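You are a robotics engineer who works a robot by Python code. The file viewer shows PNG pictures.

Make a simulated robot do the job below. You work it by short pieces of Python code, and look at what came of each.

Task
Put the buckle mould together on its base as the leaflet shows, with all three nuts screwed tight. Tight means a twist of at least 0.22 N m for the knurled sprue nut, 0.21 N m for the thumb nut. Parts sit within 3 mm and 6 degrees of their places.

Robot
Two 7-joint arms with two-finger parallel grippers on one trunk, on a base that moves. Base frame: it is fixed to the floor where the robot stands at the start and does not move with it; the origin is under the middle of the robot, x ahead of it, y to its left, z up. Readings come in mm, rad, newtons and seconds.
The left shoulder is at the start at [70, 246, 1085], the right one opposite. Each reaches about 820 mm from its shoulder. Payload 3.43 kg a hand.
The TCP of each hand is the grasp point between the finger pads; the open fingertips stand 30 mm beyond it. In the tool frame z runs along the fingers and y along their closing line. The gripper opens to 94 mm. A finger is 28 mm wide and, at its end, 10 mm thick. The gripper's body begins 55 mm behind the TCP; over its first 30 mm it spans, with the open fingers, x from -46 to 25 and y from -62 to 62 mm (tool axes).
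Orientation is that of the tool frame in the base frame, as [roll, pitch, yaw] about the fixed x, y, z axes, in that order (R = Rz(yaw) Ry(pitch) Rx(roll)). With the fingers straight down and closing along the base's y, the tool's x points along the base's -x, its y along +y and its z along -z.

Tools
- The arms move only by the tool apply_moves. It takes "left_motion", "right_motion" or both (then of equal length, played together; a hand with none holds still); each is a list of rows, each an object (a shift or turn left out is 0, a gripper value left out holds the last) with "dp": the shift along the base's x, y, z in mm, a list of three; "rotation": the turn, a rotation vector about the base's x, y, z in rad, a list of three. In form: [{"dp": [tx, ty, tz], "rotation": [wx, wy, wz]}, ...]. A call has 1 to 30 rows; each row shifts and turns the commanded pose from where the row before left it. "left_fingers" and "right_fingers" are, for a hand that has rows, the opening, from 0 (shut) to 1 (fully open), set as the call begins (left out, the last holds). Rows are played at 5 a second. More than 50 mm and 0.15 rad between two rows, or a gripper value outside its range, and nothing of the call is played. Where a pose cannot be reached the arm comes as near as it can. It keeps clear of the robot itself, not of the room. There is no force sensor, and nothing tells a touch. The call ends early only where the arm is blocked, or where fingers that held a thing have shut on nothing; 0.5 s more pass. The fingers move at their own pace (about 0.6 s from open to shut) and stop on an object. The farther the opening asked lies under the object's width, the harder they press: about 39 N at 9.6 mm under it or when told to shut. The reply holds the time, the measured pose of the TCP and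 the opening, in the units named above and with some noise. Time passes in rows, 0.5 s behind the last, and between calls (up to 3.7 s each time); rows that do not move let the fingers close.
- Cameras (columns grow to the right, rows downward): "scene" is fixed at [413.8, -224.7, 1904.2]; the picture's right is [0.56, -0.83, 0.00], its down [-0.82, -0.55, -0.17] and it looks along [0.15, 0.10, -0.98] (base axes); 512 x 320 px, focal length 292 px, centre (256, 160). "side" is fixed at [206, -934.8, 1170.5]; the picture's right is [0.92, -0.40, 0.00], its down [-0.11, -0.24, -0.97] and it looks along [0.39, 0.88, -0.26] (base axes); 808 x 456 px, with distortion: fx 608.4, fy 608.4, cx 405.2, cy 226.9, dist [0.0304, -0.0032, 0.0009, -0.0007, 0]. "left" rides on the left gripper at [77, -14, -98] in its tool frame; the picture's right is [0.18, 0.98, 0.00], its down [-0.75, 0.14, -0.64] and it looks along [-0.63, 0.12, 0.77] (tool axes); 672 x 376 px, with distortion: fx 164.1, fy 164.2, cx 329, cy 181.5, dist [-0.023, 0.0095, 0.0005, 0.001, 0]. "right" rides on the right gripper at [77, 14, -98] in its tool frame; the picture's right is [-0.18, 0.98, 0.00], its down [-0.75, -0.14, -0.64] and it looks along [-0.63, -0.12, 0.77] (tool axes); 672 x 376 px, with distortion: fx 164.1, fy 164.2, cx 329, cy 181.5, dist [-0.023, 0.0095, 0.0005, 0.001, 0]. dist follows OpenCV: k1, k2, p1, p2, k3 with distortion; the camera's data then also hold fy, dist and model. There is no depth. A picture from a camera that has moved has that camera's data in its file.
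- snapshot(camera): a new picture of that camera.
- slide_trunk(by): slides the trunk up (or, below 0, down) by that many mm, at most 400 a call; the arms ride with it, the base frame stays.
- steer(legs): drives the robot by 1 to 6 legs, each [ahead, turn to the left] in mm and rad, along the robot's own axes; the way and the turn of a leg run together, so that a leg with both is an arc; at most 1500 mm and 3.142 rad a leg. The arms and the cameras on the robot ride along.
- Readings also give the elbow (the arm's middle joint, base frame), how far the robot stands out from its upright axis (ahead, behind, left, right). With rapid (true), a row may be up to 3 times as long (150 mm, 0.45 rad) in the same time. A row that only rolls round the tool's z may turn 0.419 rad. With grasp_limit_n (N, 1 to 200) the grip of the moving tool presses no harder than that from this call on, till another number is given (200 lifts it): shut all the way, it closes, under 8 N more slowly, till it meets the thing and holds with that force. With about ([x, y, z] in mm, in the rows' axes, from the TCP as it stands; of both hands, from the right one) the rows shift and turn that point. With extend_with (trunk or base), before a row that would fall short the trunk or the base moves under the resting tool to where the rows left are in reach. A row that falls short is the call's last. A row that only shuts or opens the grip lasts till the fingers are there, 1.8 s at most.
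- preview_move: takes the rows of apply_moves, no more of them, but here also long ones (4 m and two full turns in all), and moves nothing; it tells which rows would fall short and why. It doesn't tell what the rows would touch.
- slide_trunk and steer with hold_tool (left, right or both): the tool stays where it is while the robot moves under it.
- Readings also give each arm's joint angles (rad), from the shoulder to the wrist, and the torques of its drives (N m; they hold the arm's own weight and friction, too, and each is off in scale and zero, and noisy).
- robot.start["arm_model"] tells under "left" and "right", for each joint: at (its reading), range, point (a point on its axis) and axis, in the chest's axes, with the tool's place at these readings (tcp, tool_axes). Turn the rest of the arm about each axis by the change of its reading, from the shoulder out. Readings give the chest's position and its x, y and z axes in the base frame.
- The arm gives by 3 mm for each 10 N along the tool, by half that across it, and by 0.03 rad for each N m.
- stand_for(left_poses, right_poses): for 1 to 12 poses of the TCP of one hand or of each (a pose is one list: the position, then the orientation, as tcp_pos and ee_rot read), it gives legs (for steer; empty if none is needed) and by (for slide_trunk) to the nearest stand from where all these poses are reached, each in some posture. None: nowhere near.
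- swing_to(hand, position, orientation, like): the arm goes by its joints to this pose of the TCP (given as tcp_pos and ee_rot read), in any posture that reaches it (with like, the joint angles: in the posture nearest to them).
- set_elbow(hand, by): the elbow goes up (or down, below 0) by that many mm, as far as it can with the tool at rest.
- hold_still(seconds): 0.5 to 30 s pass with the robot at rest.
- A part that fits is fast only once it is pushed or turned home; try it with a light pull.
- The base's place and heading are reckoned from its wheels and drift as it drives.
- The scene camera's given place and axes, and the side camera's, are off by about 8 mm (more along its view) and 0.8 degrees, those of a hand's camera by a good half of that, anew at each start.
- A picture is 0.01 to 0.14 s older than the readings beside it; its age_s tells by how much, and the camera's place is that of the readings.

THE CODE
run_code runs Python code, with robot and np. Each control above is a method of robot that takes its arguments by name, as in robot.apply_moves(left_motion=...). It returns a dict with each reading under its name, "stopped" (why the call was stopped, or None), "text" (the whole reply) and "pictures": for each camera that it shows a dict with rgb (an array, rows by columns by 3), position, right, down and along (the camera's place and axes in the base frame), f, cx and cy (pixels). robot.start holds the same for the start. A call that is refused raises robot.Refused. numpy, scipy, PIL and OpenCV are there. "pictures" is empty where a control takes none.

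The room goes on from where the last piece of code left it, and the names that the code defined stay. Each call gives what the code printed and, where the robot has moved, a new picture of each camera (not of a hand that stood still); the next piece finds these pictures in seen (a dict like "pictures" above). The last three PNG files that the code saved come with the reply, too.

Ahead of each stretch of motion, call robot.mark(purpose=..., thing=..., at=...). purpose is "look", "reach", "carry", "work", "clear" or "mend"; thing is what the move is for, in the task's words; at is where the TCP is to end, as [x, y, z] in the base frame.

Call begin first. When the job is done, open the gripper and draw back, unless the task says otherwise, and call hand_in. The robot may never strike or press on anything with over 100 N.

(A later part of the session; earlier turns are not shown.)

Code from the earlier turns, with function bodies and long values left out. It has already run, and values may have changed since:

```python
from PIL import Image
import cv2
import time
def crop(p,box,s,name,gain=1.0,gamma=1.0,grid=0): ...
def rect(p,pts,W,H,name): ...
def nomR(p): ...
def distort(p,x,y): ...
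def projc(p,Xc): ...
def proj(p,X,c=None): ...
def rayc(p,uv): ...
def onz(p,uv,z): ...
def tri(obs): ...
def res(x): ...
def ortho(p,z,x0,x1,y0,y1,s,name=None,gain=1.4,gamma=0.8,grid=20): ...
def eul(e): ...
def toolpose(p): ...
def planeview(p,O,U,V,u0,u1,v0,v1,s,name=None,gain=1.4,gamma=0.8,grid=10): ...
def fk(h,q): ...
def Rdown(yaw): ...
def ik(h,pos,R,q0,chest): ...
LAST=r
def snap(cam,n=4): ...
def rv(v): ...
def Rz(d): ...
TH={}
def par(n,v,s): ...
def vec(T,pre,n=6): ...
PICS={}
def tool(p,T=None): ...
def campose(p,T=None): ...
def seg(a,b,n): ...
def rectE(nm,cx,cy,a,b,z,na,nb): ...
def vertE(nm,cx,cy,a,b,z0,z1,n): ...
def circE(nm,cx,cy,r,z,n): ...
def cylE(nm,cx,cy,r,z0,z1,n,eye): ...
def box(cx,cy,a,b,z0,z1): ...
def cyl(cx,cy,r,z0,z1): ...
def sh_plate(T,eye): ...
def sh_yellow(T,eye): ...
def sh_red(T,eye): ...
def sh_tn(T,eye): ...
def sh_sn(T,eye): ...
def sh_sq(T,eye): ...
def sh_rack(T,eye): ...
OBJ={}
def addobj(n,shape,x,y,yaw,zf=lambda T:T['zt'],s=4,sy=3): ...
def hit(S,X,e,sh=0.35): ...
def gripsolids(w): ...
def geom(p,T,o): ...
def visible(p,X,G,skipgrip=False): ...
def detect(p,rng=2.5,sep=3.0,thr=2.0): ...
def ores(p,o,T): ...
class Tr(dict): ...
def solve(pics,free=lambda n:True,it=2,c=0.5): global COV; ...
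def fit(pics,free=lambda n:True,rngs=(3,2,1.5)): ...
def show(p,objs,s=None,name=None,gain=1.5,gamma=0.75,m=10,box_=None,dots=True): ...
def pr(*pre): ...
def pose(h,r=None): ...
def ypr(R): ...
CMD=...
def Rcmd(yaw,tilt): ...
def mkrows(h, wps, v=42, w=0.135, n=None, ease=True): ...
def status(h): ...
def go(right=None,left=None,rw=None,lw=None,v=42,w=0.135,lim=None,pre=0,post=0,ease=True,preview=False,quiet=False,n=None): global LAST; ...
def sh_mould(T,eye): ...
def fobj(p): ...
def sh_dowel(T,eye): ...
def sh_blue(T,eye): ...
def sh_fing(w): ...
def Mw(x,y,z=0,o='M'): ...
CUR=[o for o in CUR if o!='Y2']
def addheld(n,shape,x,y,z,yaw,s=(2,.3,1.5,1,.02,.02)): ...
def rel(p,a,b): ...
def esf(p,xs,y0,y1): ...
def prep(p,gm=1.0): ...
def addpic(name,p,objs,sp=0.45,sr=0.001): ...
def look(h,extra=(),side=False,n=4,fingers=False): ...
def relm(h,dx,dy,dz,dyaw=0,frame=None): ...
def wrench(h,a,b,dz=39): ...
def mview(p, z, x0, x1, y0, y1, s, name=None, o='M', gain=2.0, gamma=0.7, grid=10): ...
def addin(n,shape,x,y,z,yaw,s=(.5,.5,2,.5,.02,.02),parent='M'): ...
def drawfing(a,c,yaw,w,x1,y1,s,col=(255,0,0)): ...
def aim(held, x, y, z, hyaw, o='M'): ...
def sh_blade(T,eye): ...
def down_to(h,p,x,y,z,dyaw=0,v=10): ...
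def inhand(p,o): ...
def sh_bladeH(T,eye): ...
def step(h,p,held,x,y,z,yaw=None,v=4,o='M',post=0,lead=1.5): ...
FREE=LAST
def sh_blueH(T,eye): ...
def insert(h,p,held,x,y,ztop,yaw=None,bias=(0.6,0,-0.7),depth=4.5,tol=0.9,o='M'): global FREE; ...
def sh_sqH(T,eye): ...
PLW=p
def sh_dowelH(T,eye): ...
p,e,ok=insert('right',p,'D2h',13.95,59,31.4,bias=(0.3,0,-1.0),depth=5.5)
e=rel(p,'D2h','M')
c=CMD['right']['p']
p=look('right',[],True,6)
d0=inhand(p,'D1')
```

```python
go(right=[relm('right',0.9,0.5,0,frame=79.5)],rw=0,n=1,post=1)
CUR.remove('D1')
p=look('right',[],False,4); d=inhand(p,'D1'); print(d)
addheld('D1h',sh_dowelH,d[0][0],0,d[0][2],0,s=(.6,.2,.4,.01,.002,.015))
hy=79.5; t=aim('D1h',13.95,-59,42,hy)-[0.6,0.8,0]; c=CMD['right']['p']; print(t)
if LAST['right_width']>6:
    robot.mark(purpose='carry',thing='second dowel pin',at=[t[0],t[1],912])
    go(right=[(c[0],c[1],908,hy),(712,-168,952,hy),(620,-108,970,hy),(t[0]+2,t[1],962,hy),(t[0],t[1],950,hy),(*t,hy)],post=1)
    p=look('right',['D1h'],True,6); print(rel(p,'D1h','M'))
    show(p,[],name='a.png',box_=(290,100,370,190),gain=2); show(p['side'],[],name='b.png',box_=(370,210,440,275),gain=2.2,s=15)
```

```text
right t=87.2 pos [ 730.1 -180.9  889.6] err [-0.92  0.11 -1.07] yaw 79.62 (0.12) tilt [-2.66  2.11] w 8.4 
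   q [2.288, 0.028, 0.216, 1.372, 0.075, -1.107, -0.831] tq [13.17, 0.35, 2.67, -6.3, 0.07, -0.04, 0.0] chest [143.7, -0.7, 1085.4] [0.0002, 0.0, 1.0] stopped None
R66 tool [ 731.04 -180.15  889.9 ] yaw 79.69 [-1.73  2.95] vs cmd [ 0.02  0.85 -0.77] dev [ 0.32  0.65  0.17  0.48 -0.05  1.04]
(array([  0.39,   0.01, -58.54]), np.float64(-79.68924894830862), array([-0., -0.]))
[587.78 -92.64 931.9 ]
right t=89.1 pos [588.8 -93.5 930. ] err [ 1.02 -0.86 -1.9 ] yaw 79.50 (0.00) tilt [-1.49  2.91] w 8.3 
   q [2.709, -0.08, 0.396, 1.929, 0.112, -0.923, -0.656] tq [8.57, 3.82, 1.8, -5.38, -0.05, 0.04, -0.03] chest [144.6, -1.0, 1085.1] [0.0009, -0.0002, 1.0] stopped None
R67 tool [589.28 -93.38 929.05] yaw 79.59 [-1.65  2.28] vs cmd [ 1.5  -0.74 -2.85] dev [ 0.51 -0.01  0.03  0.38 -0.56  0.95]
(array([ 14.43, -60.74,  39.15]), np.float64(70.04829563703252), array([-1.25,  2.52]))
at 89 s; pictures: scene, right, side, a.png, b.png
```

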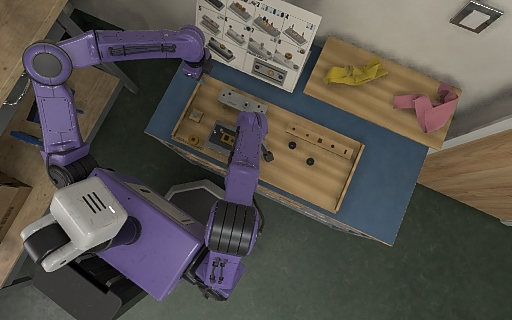

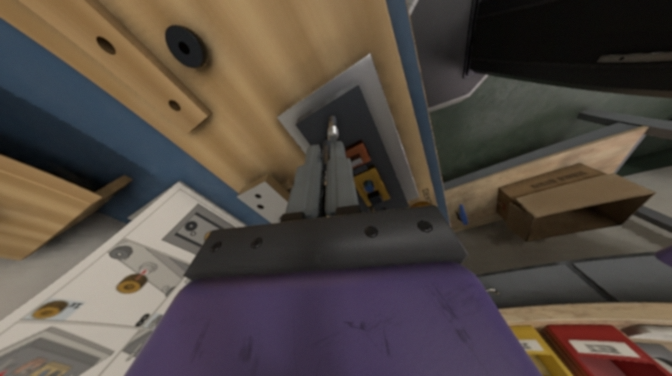

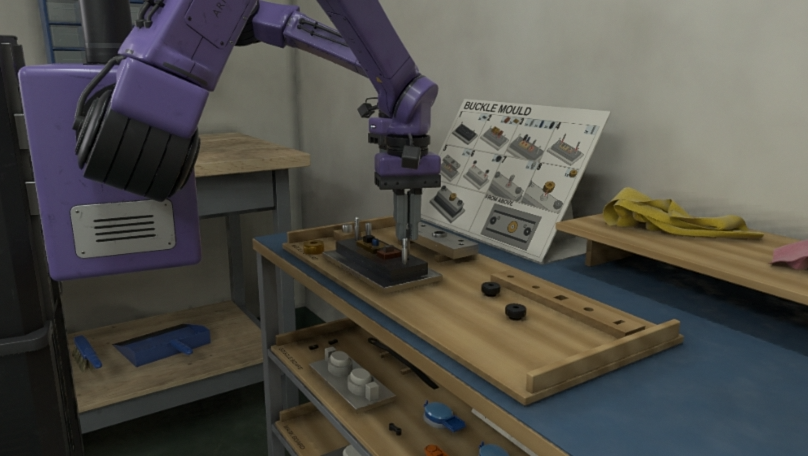

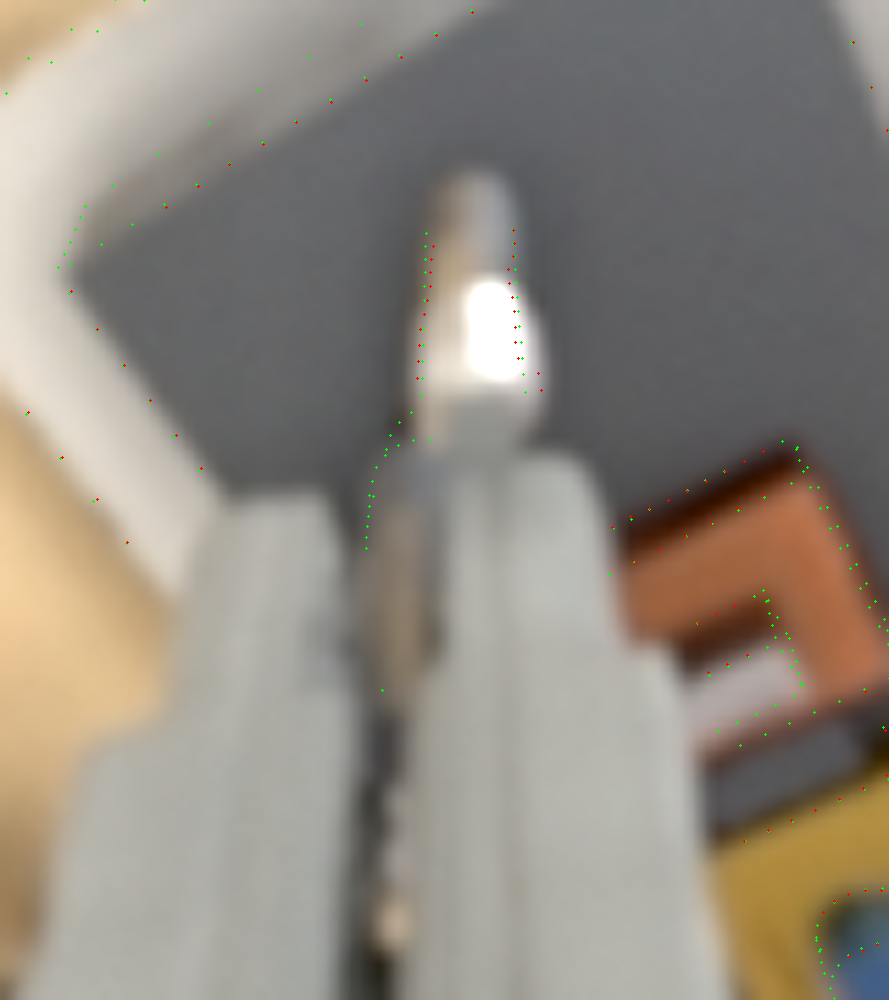

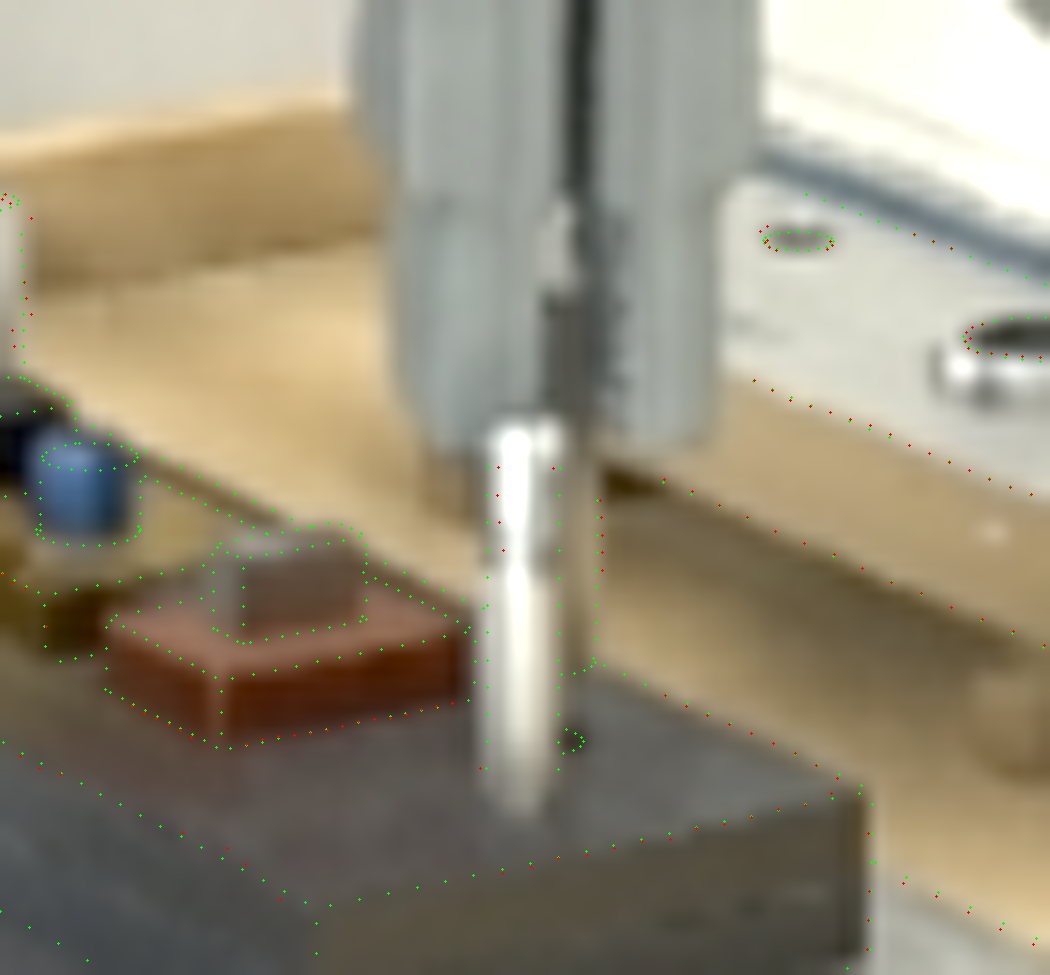

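```python
p,e,ok=insert('right',p,'D1h',13.95,-59,31.4,bias=(-0.5,0.6,1.5),depth=5.5); print(ok)
show(p,[],name='a.png',box_=(290,100,370,190),gain=2)
if ok:
    robot.mark(purpose='work',thing='second dowel pin',at=[588.5,-91.5,911])
    dd=0.5*(np.array([13.95,-59])-e[0][:2])
    go(right=[relm('right',dd[0],dd[1],-1.5),relm('right',dd[0],dd[1],19.3-e[0][2])],v=4); print(wrench('right',FREE,LAST,59))
    p=look('right',['D1h'],False,4); e=rel(p,'D1h','M'); print(e)
```

```text
right t=89.9 pos [588.3 -91.4 924.5] err [0.68 0.12 0.25] yaw 79.50 (0.00) tilt [-1.86  0.95] w 8.3 
   q [2.697, -0.089, 0.398, 1.927, 0.106, -0.904, -0.658] tq [8.87, 3.74, 1.52, -5.4, -0.06, 0.09, -0.01] chest [144.1, 0.2, 1084.8] [0.0002, 0.0001, 1.0] stopped None
R68 tool [588.5  -91.07 923.53] yaw 79.62 [-1.15  1.81] vs cmd [ 0.89  0.45 -0.72] dev [-0.9   0.42 -0.62  0.67  0.19  0.33]
(array([ 14.08, -58.31,  33.63]), np.float64(70.08030377606241), array([-0.84,  1.97]))
right t=91.5 pos [587.3 -92.  916.7] err [-0.31  0.22  0.18] yaw 79.50 (0.00) tilt [-2.84  1.13] w 8.3 
   q [2.681, -0.098, 0.394, 1.929, 0.098, -0.883, -0.661] tq [8.55, 4.33, 1.63, -5.4, 0.1, 0.21, -0.06] chest [144.2, 0.0, 1084.8] [0.0002, -0.0001, 1.0] stopped None
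wrench [-0.2  -0.05  0.42 -0.28 -0.09 -0.04]
R69 tool [588.54 -91.14 916.12] yaw 79.63 [-3.16  1.83] vs cmd [ 0.94  1.08 -0.4 ] dev [ 0.61  0.4   0.15  0.58 -0.82  0.81]
(array([ 14.08, -58.5 ,  26.22]), np.float64(70.09265940999278), array([-2.81,  2.33]))
True
right t=92.4 pos [588.2 -92.9 912.5] err [ 0.62 -0.42  2.9 ] yaw 79.68 (0.18) tilt [1.27 1.39] w 8.3 
   q [2.672, -0.099, 0.391, 1.934, 0.091, -0.864, -0.667] tq [6.71, 2.82, 0.93, -4.04, -0.03, 0.01, -0.05] chest [143.7, 0.4, 1084.9] [-0.0003, 0.0002, 1.0] stopped None
[-0.39  0.73  5.6  -0.16 -0.18 -0.02]
R70 tool [588.36 -91.6  911.67] yaw 79.67 [0.62 0.08] vs cmd [0.78 0.88 2.07] dev [ 0.2   0.58 -0.43  0.05 -0.48  0.11]
(array([ 13.97, -58.72,  21.77]), np.float64(70.12681434771936), array([ 0.62, -0.02]))
at 92 s; pictures: scene, right, side, a.png
```

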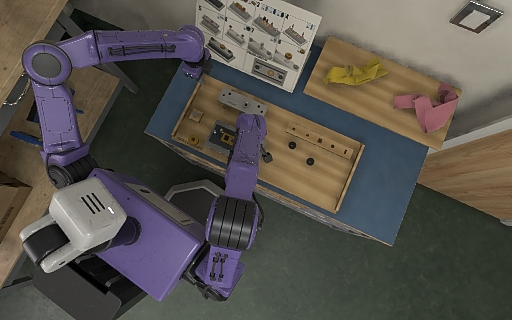

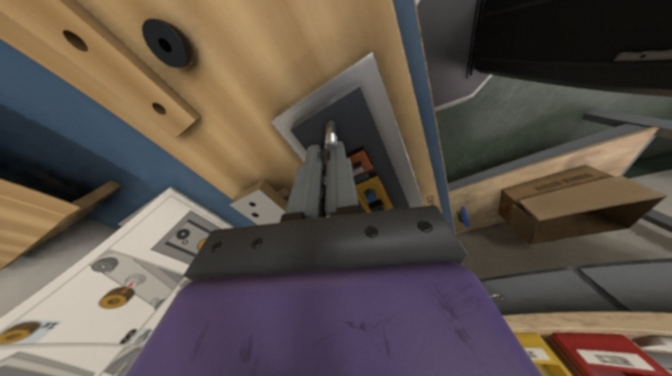

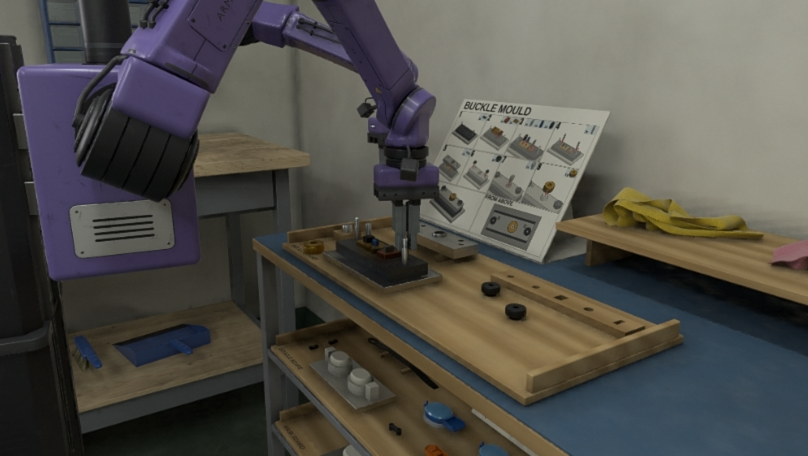

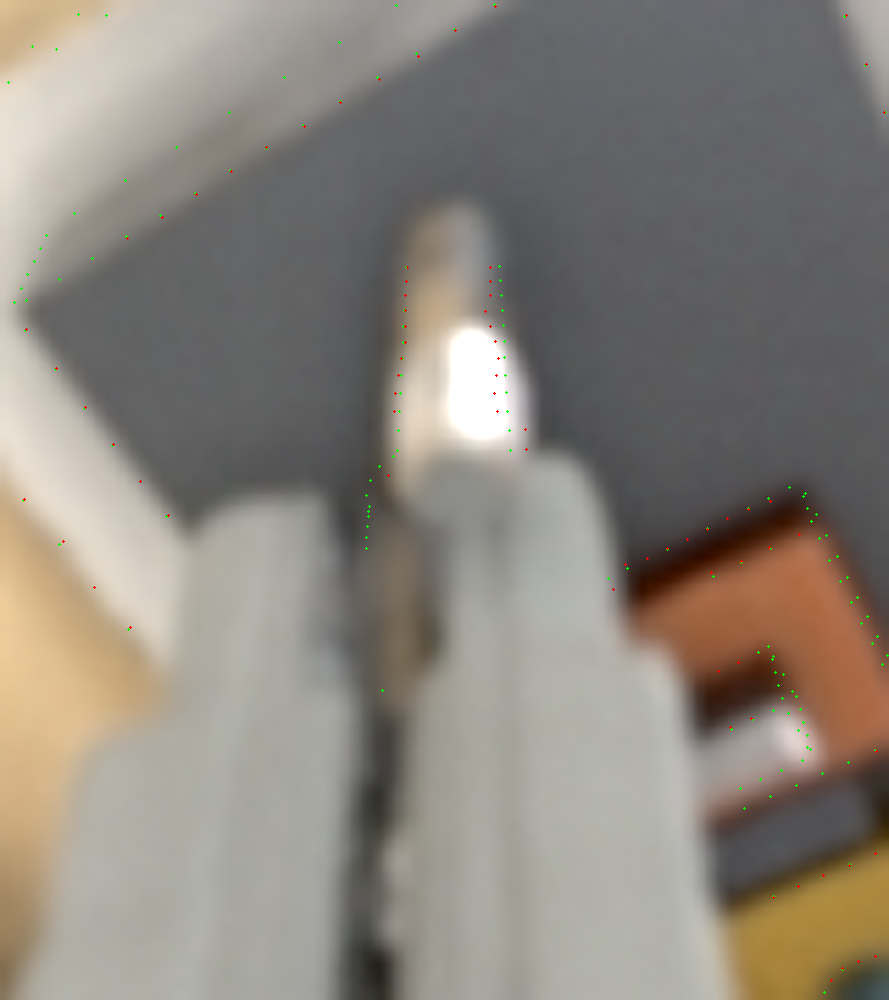

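```python
robot.mark(purpose='clear',thing='second dowel pin',at=[TH['T1.x'],TH['T1.y'],905])
c=CMD['right']['p']
go(right=[(c[0],c[1],c[2]+2.3,79.5)],n=1,rw=22,quiet=True)
go(right=[(c[0],c[1]+.5,932,79.5),(594,-94,950,78)])
addin('D1m',sh_dowelH,13.95,-59,23,0,s=(.4,.4,2,.01,.02,.02)); CUR.append('D1m')
robot.mark(purpose='reach',thing='first thumb nut',at=[TH['T1.x'],TH['T1.y'],905])
go(right=[(630,-135,955,73),(TH['T1.x']-4,TH['T1.y']+4,930,66),(TH['T1.x']-1,TH['T1.y'],905,65)],rw=40)
PT1=look('right',[],True,4,True)
hy=TH['P.a']-90; t=Mw(0,-0.5,0,'P')
robot.mark(purpose='reach',thing='top plate',at=[t[0],t[1],877])
go(left=[(692,80,948,hy),(t[0]-1,t[1]+2,920,hy),(t[0]-1,t[1]-.5,903,hy)],lw=72)
p=look('left',[],True,6,True)
t0=time.time(); fit(list(PICS.values()),rngs=(1.5,)); print(time.time()-t0); pr('c_','zt','M.','P.','tp_','dh','st_','D1m','D2m','T1','T2','tn'); print(inhand(p,'P'))
show(p,['P'],name='a.png'); show(PT1,['M'],name='b.png',gain=2)
```

```text
right t=93.8 pos [594.3 -93.7 950.5] err [0.3 0.3 0.5] yaw 78.07 (0.07) tilt [-0.54 -2.54] w 22.4 
   q [2.74, -0.084, 0.389, 1.895, 0.157, -0.986, -0.639] tq [8.39, 3.91, 1.07, -5.98, 0.11, -0.08, 0.02] chest [143.9, 0.3, 1085.1] [0.0, 0.0001, 1.0] stopped None
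right t=95.6 pos [ 675.1 -210.6  902.2] err [-0.43 -1.36 -2.8 ] yaw 65.06 (0.06) tilt [-2.47  1.8 ] w 40.7 
   q [2.491, 0.047, 0.131, 1.677, 0.098, -0.969, -0.691] tq [10.97, 0.1, 1.58, -5.51, 0.11, -0.11, -0.08] chest [144.1, 0.0, 1085.2] [0.0002, -0.0001, 1.0] stopped None
R71 tool [ 675.28 -210.86  902.69] yaw 65.20 [-0.04  2.05] vs cmd [-0.25 -1.62 -2.31] dev [-0.36  0.04  0.4   1.77 -0.44  2.77]
left t=97.3 pos [700.8  27.5 902.8] err [ 0.43  0.43 -0.2 ] yaw -80.42 (0.06) tilt [0.22 4.7 ] w 71.7 
   q [2.094, 0.063, 0.801, 1.286, -0.403, -1.349, -0.197] tq [17.1, 4.0, 7.27, -6.28, 0.19, 0.1, -0.12] chest [144.1, 0.2, 1084.9] [0.0001, 0.0001, 1.0] stopped None
L72 tool [701.77  28.43 902.81] yaw -80.41 [-0.1   3.99] vs cmd [ 1.4   1.36 -0.19] dev [ 0.14  1.72 -0.21 -0.72  0.12 -0.78]
14.145124912261963
c_scene0=1.64; c_scene1=2.12; c_scene2=15.12; c_scene3=-13.57; c_scene4=-0.72; c_scene5=-8.37; c_side0=6.12; c_side1=-0.61; c_side2=-7.28; c_side3=-2.94; c_side4=3.44; c_side5=-4.01; c_left0=0.69; c_left1=-4.90; c_left2=-4.14; c_left3=-2.06; c_left4=5.32; c_left5=9.01; c_right0=2.45; c_right1=-1.00; c_right2=1.88; c_right3=0.09; c_right4=-7.94; c_right5=-2.65; zt=831.23; dh_x=13.87; dh_y=58.89; dh_r=5.00; st_y=77.07; st_r=3.76; st_h=41.99; tp_a=56.75; tp_b=184.19; tp_h=17.90; tp_z=11.69; tp_dr=4.60; tp_sr=3.97; tp_cy=-12.99; tp_cr=9.90; tp_br=14.00; tp_bh=6.17; tn_r=13.79; tn_h=15.87; tn_hr=3.84; tn_z=5.93; M.x=565.01; M.y=-35.72; M.a=9.52; P.x=701.32; P.y=27.79; P.a=9.52; T1.x=676.51; T1.y=-209.47; T1.a=-0.00; T2.x=662.77; T2.y=-296.17; T2.a=-0.00; D2m.x=13.56; D2m.y=59.15; D2m.z=23.47; D2m.a=-0.00; D2m.r=-12.40; D2m.p=0.88; D1m.x=13.95; D1m.y=-58.92; D1m.z=23.00; D1m.a=0.00; D1m.r=-6.24; D1m.p=-3.86
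(array([  0.2 ,  -0.32, -59.82]), np.float64(89.92981272788354), array([ 0., -0.]))
at 97 s; pictures: scene, right, left, side, a.png, b.png
```

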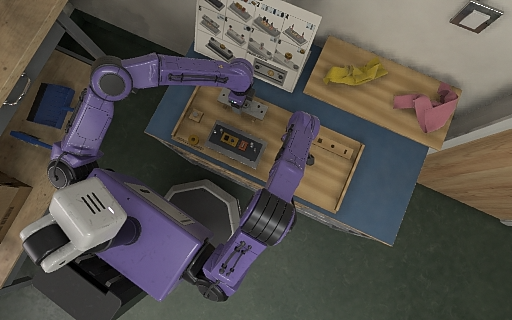

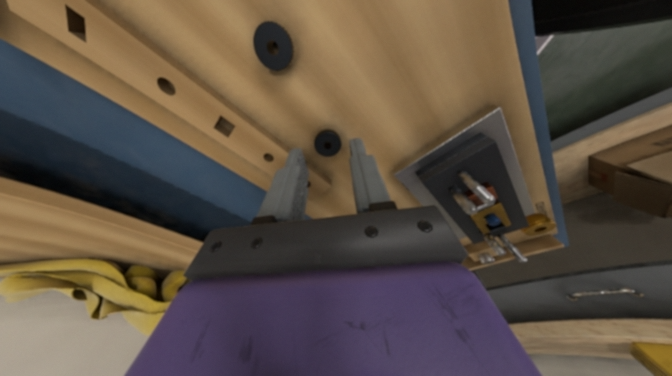

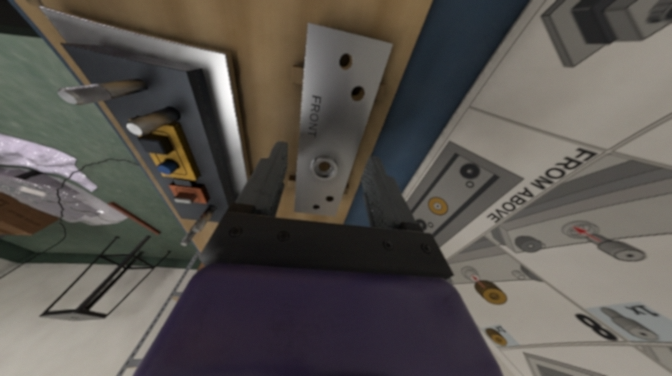

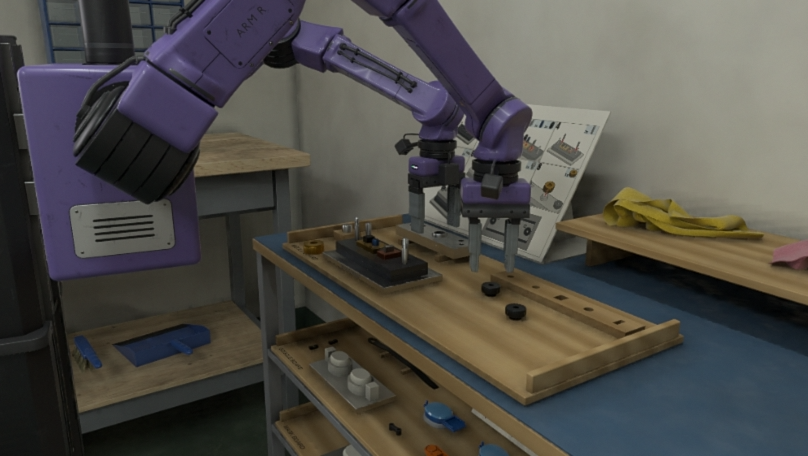

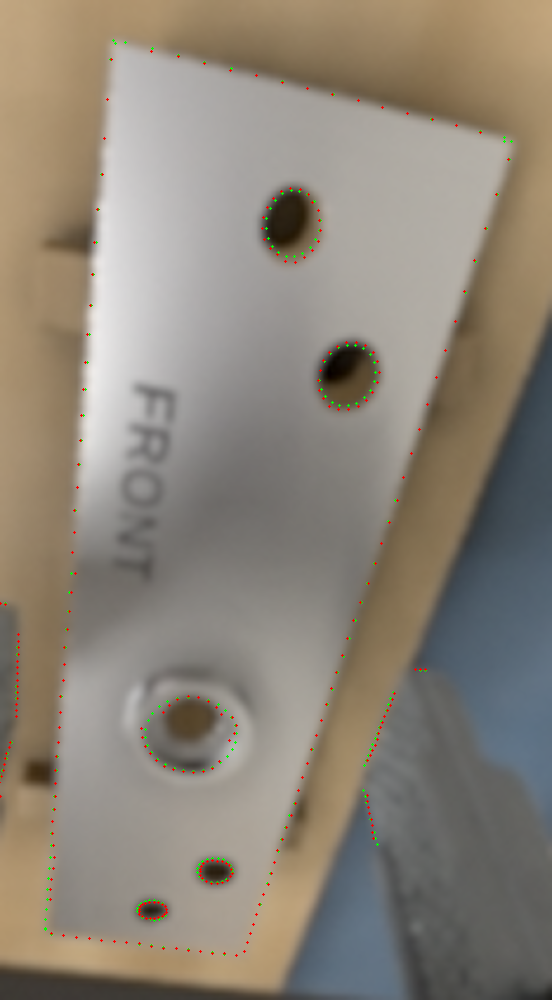

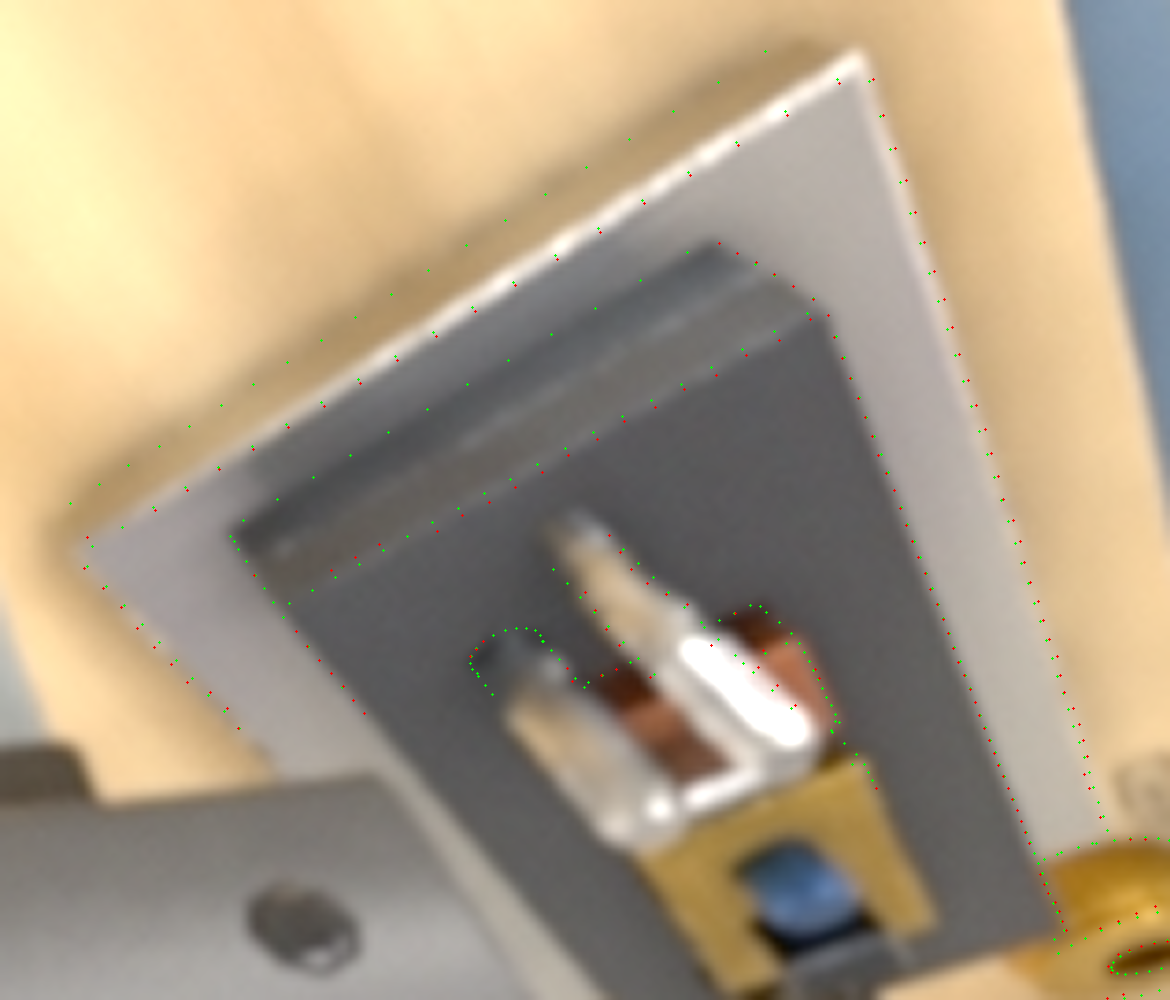

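```python
PLP=p
crop(PLP,(440,130,672,376),5,'c.png',1.8)
t=Mw(0,-0.3,0,'P'); down_to('left',p,t[0]+.3,t[1],876.8,-0.05)
p=look('left',[],False,4,True); print(inhand(p,'P')); PP0=p
go(left=[],lw=0,n=2)
p=look('left',[],False,4); d=inhand(p,'P'); print(d); PP1=p
CUR.remove('P')
addheld('Ph',sh_plate,d[0][0],0,d[0][2],90,s=(.5,.3,.5,.3,.004,.01)); par('Ph.r',d[2][0],.004); par('Ph.p',d[2][1],.01)
hy=TH['M.a']-90; t=aim('Ph',0,0,82,hy)-[1,0.8,0]; c=CMD['left']['p']; print(t)
if LAST['left_width']>50:
    robot.mark(purpose='carry',thing='top plate',at=[t[0],t[1],905])
    go(left=[(c[0],c[1],905,hy),(680,18,955,hy),(590,-25,966,hy),(t[0],t[1],957,hy),(*t,hy)],v=30,post=1)
    p=look('left',['Ph'],True,6); fit([p,p['side']],lambda n:n.startswith(('Ph','p_'+p['name'])),(3,2,1.5)); pr('Ph'); print(rel(p,'Ph','M'))
    show(p,[],name='a.png',box_=(240,10,420,220),gain=1.7); show(p['side'],[],name='b.png',box_=(320,185,450,290),gain=2,s=10)
```

```text
left t=98.5 pos [702.3  26.2 876.1] err [ 2.07 -0.35 -0.96] yaw -80.42 (0.11) tilt [-1.42  2.39] w 71.7 
   q [2.053, 0.047, 0.778, 1.279, -0.436, -1.292, -0.213] tq [16.26, 3.01, 7.02, -5.86, 0.2, 0.11, -0.13] chest [144.2, 0.1, 1084.9] [0.0003, -0.0001, 1.0] stopped None
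L73 tool [702.6   27.18 876.97] yaw -80.41 [0.25 1.99] vs cmd [ 2.37  0.64 -0.09] dev [ 0.07  0.71  0.4   0.3  -0.47 -0.6 ]
(array([ -0.79,  -1.09, -34.05]), np.float64(89.93159400243712), array([ 0., -0.]))
left t=99.5 pos [700.7  25.7 875.9] err [ 0.47 -0.85 -1.16] yaw -80.48 (0.05) tilt [-1.75  4.36] w 56.2 
   q [2.053, 0.047, 0.777, 1.283, -0.438, -1.288, -0.213] tq [18.38, 3.98, 7.55, -6.88, 0.04, 0.63, -0.04] chest [144.2, 0.1, 1084.9] [0.0002, 0.0, 1.0] stopped None
L74 tool [701.49  27.11 875.87] yaw -80.40 [-0.76  2.45] vs cmd [ 1.25  0.56 -1.19] dev [ 1.05  0.73 -0.46  0.27 -1.12  0.66]
(array([ -0.72,   0.03, -32.94]), np.float64(89.91835158962608), array([0., 0.]))
[564.13 -37.23 946.17]
left t=102.4 pos [566.4 -36.4 947. ] err [2.27 0.83 0.83] yaw -80.48 (0.00) tilt [0.23 4.69] w 56.2 
   q [2.391, 0.024, 0.916, 1.714, -0.349, -1.229, 0.079] tq [17.53, 9.11, 9.53, -9.43, 0.35, 0.02, -0.09] chest [144.6, -0.6, 1084.2] [0.0012, -0.0002, 1.0] stopped None
L75 tool [566.61 -37.14 946.4 ] yaw -80.47 [-1.1   4.09] vs cmd [2.48 0.09 0.23] dev [ 0.57 -0.68 -0.31 -0.32 -0.23  0.06]
Ph.x=-0.45; Ph.y=-0.02; Ph.z=-33.18; Ph.a=89.89; Ph.r=1.77; Ph.p=-1.64
(array([ 1.22, -1.13, 82.53]), np.float64(-0.11514642966907421), array([-1.95,  2.3 ]))
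at 102 s; pictures: scene, left, side, c.png, a.png, b.png
```

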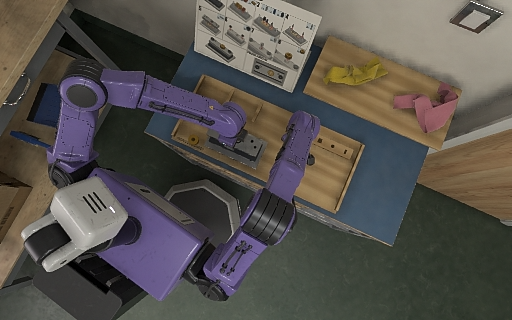

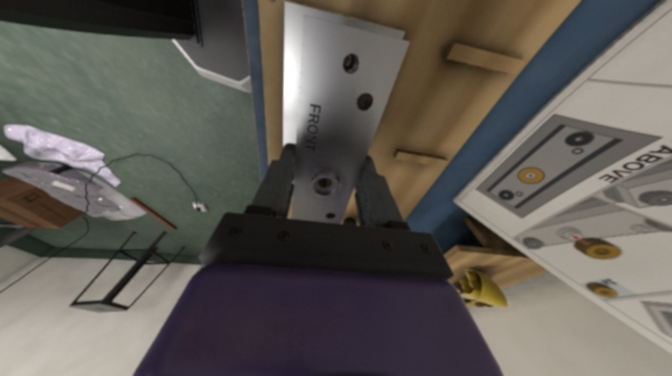

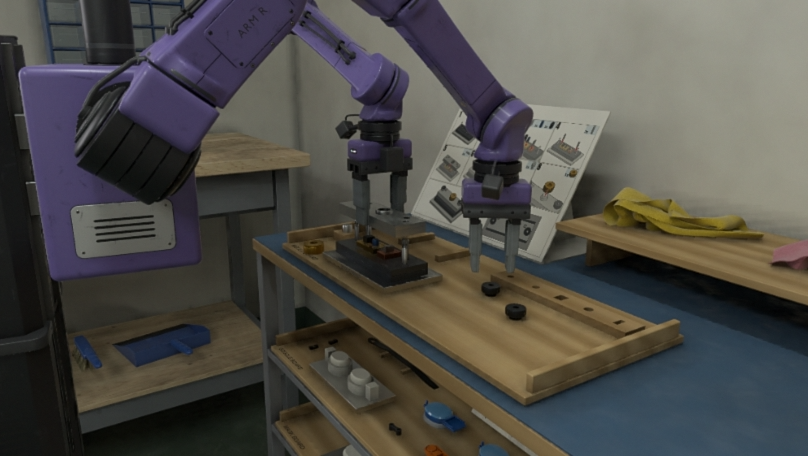

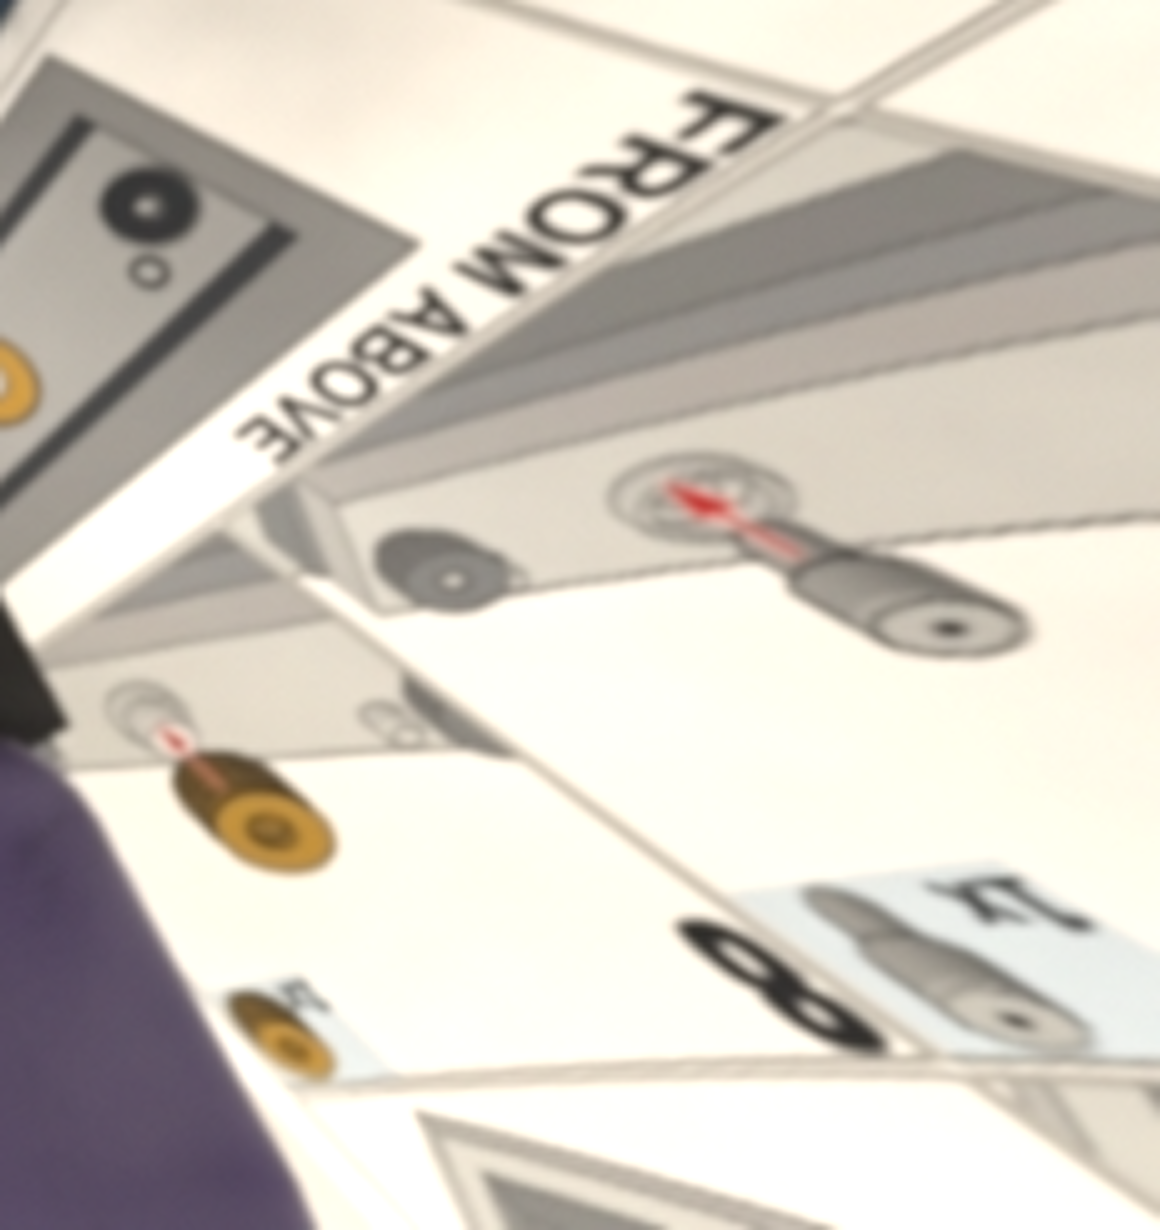

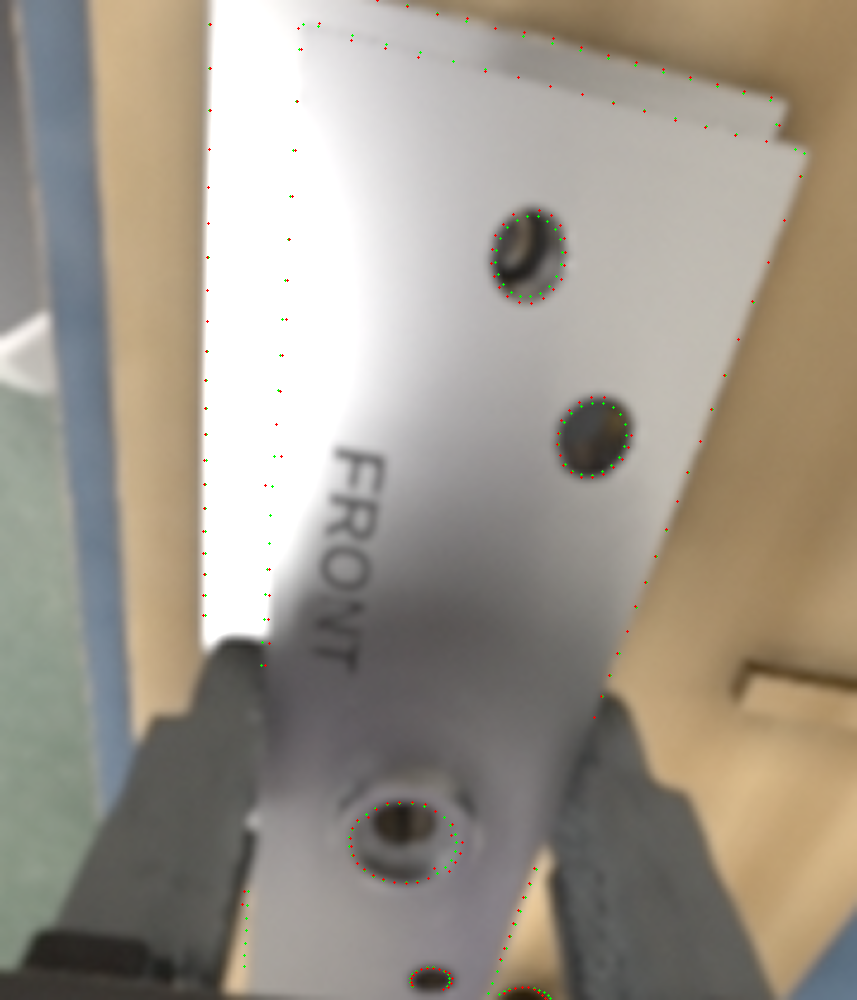

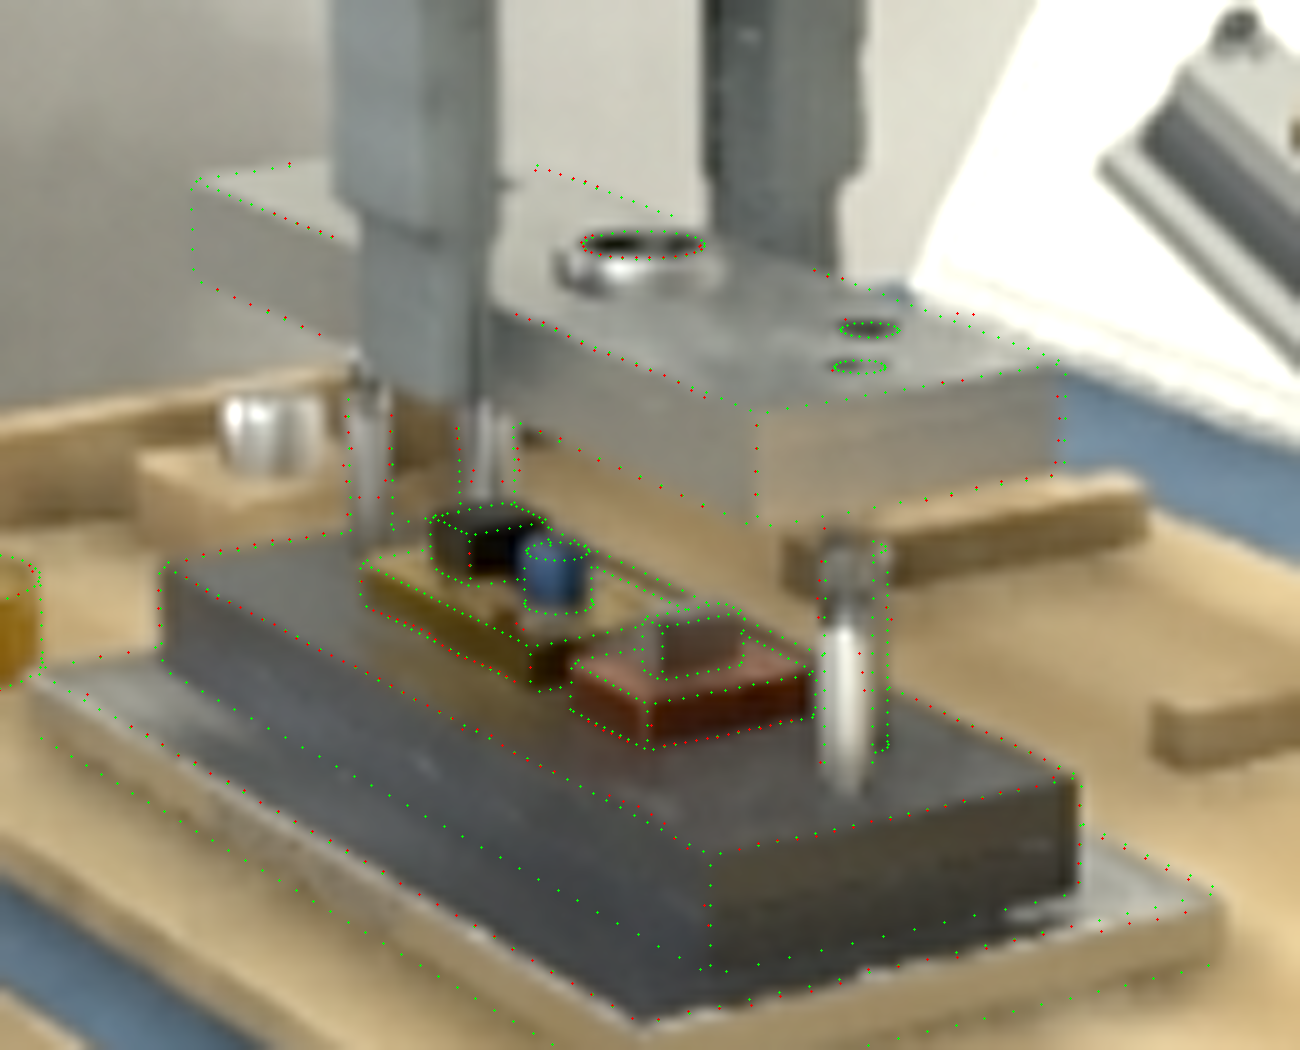

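```python
def look3(h,held,n=4,p=None):
    p=p or look(h,[held],True,n); oh='right' if h=='left' else 'left'
    q=addpic(oh[0].upper()+p['name'][1:],snap(oh,n),CUR+[held]); q['hand']=p; p['other']=q
    fit([p,p['side'],q],lambda k:k.startswith(('p_'+q['name']+'_','p_'+p['name']+'_')),(2.5,1.5,1.5)); print(' ->',tool(p)[1],rel(p,held,'M'))
    return p
def overlay(p,box_,s,circs,gain=2,gamma=.75):
    a=crop(p,box_,s,None,gain,gamma)
    for o,x,y,r,z,col in circs:
        R,t=OBJ[o]['pose'](TH,p); uv=proj(p,circE('',x,y,r,z,40)[0][1]@R.T+t)
        for u,v in uv: cv2.circle(a,(int((u-box_[0]+.5)*s),int((v-box_[1]+.5)*s)),1,col,-1)
    return a
def holeview(p): return overlay(p,(335,47,368,80),20,[('M',0,TH['st_y'],3,TH['bl_h']+42,(255,0,0)),('M',0,TH['st_y'],4,TH['bl_h']+41,(255,0,0)),('Ph',0,TH['st_y'],4.5,0,(0,255,0)),('Ph',0,TH['st_y'],4.5,TH['tp_h'],(0,255,255))])
p=look3('left','Ph',6,p)
Image.fromarray(holeview(p)).save('a.png'); show(p['other'],[],name='b.png',box_=(390,100,600,290),gain=2)
Image.fromarray(np.hstack([overlay(q,(int(u-20),int(v-20),int(u+20),int(v+20)),12,[('M',0,sg*TH['st_y'],3,TH['bl_h']+42,(255,0,0)),('M',0,sg*TH['st_y'],4,TH['bl_h']+41,(0,255,0))],gain=1.4) for q,sg in [(PICS['L54'],1),(PLP,1),(PICS['R24'],-1)] for u,v in [proj(q,Mw(0,sg*TH['st_y'],TH['bl_h']+42))]])).save('c.png')
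```

```text
-> [566.99 -36.86 946.74] (array([ 1.59, -1.  , 82.33]), np.float64(-0.01747386042085817), array([-1.76,  3.02]))
at 102 s; pictures: a.png, b.png, c.png
```

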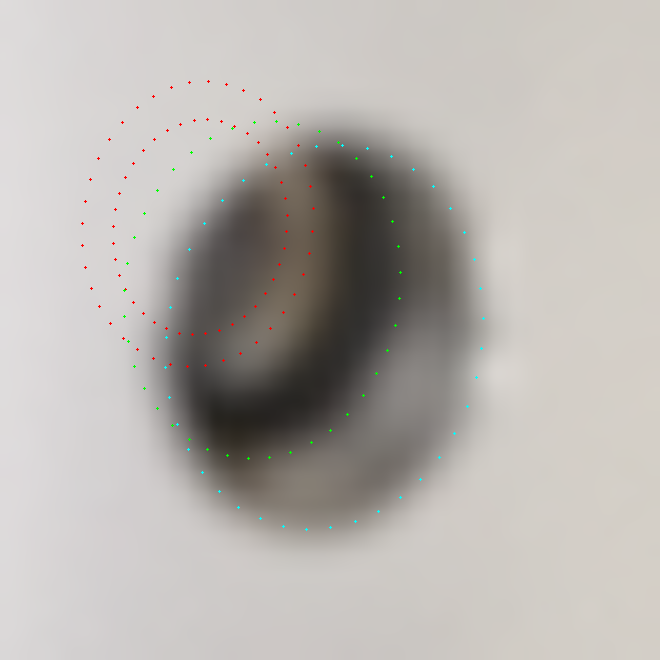

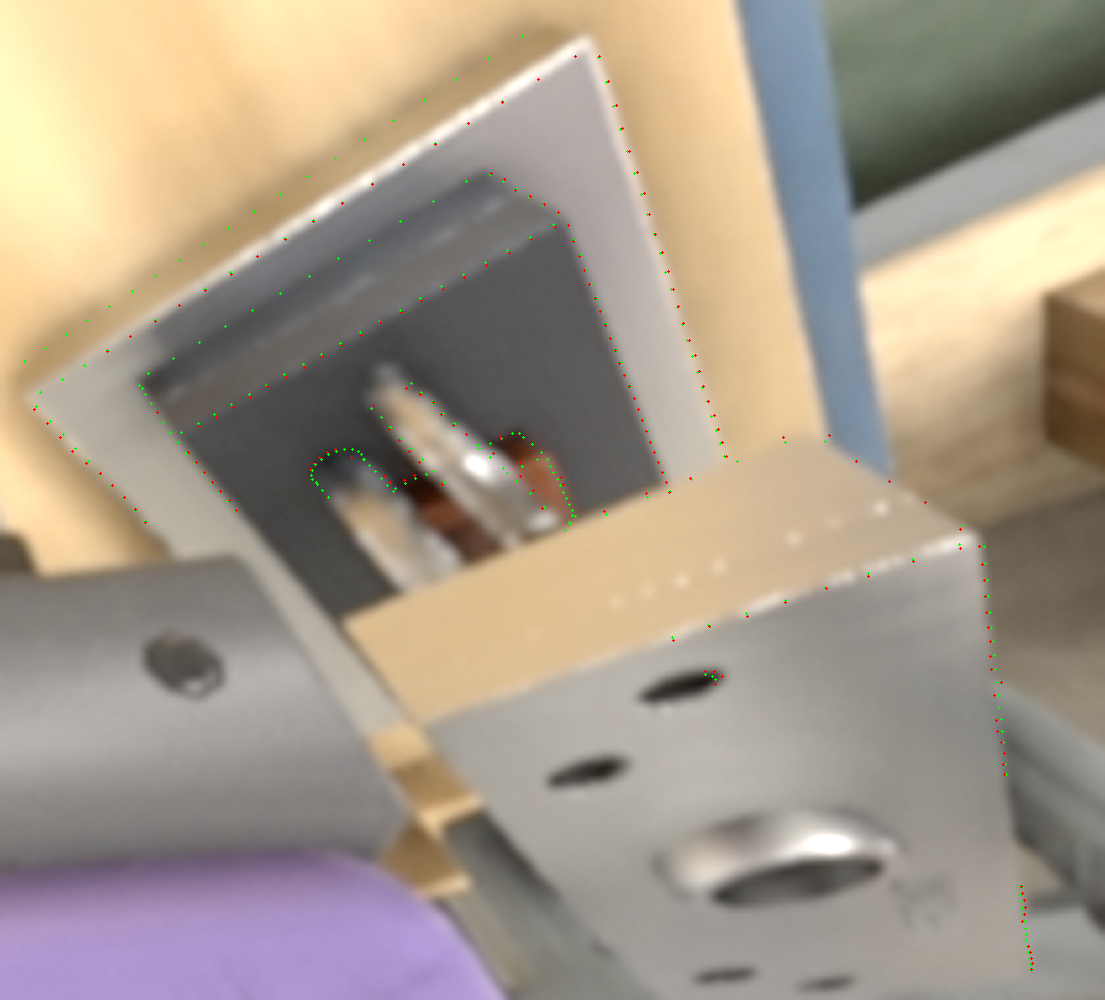

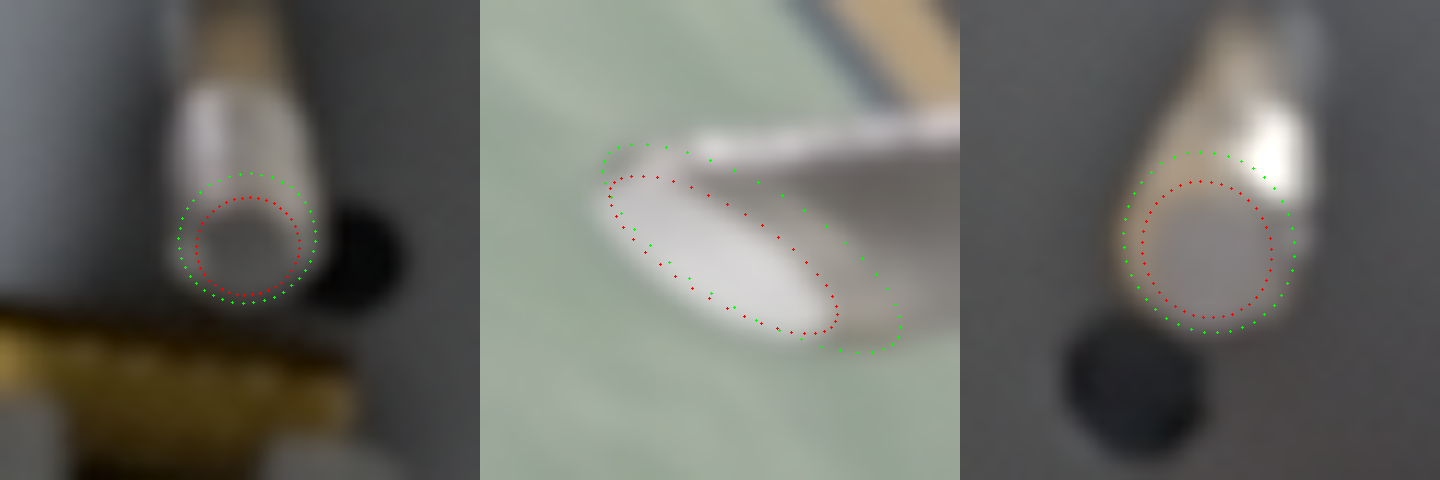

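```python
def holeview(p): return overlay(p,(335,47,368,80),20,[('M',0,TH['st_y'],3,TH['bl_h']+42.6,(255,0,0)),('M',0,TH['st_y'],4.4,TH['bl_h']+41.3,(255,0,0)),('Ph',0,TH['st_y'],4.7,0,(0,255,0)),('Ph',0,TH['st_y'],4.7,TH['tp_h'],(0,255,255))])
go(left=[relm('left',-1.3,0.7,-2.5,0.05),relm('left',-1.3,0.7,-6,0.05)],v=3,post=1)
p=look3('left','Ph'); FREE=LAST
Image.fromarray(holeview(p)).save('a.png')
```

```text
left t=103.6 pos [563.4 -37.  940.3] err [ 0.67 -0.25  0.13] yaw -80.48 (-0.05) tilt [-1.75  4.36] w 56.2 
   q [2.388, 0.021, 0.911, 1.73, -0.363, -1.206, 0.079] tq [16.41, 8.23, 9.19, -9.52, 0.21, 0.12, -0.09] chest [144.6, -0.6, 1084.2] [0.0013, -0.0002, 1.0] stopped None
L76 tool [563.87 -36.76 940.3 ] yaw -80.50 [-1.13  4.45] vs cmd [ 1.15 -0.01  0.13] dev [ 0.82  0.09 -0.25 -0.   -0.4  -0.37]
 -> [564.12 -36.4  940.21] (array([-1.18, -0.07, 75.8 ]), np.float64(-0.04895676887415906), array([-1.72,  3.34]))
at 104 s; pictures: scene, left, side, a.png
```

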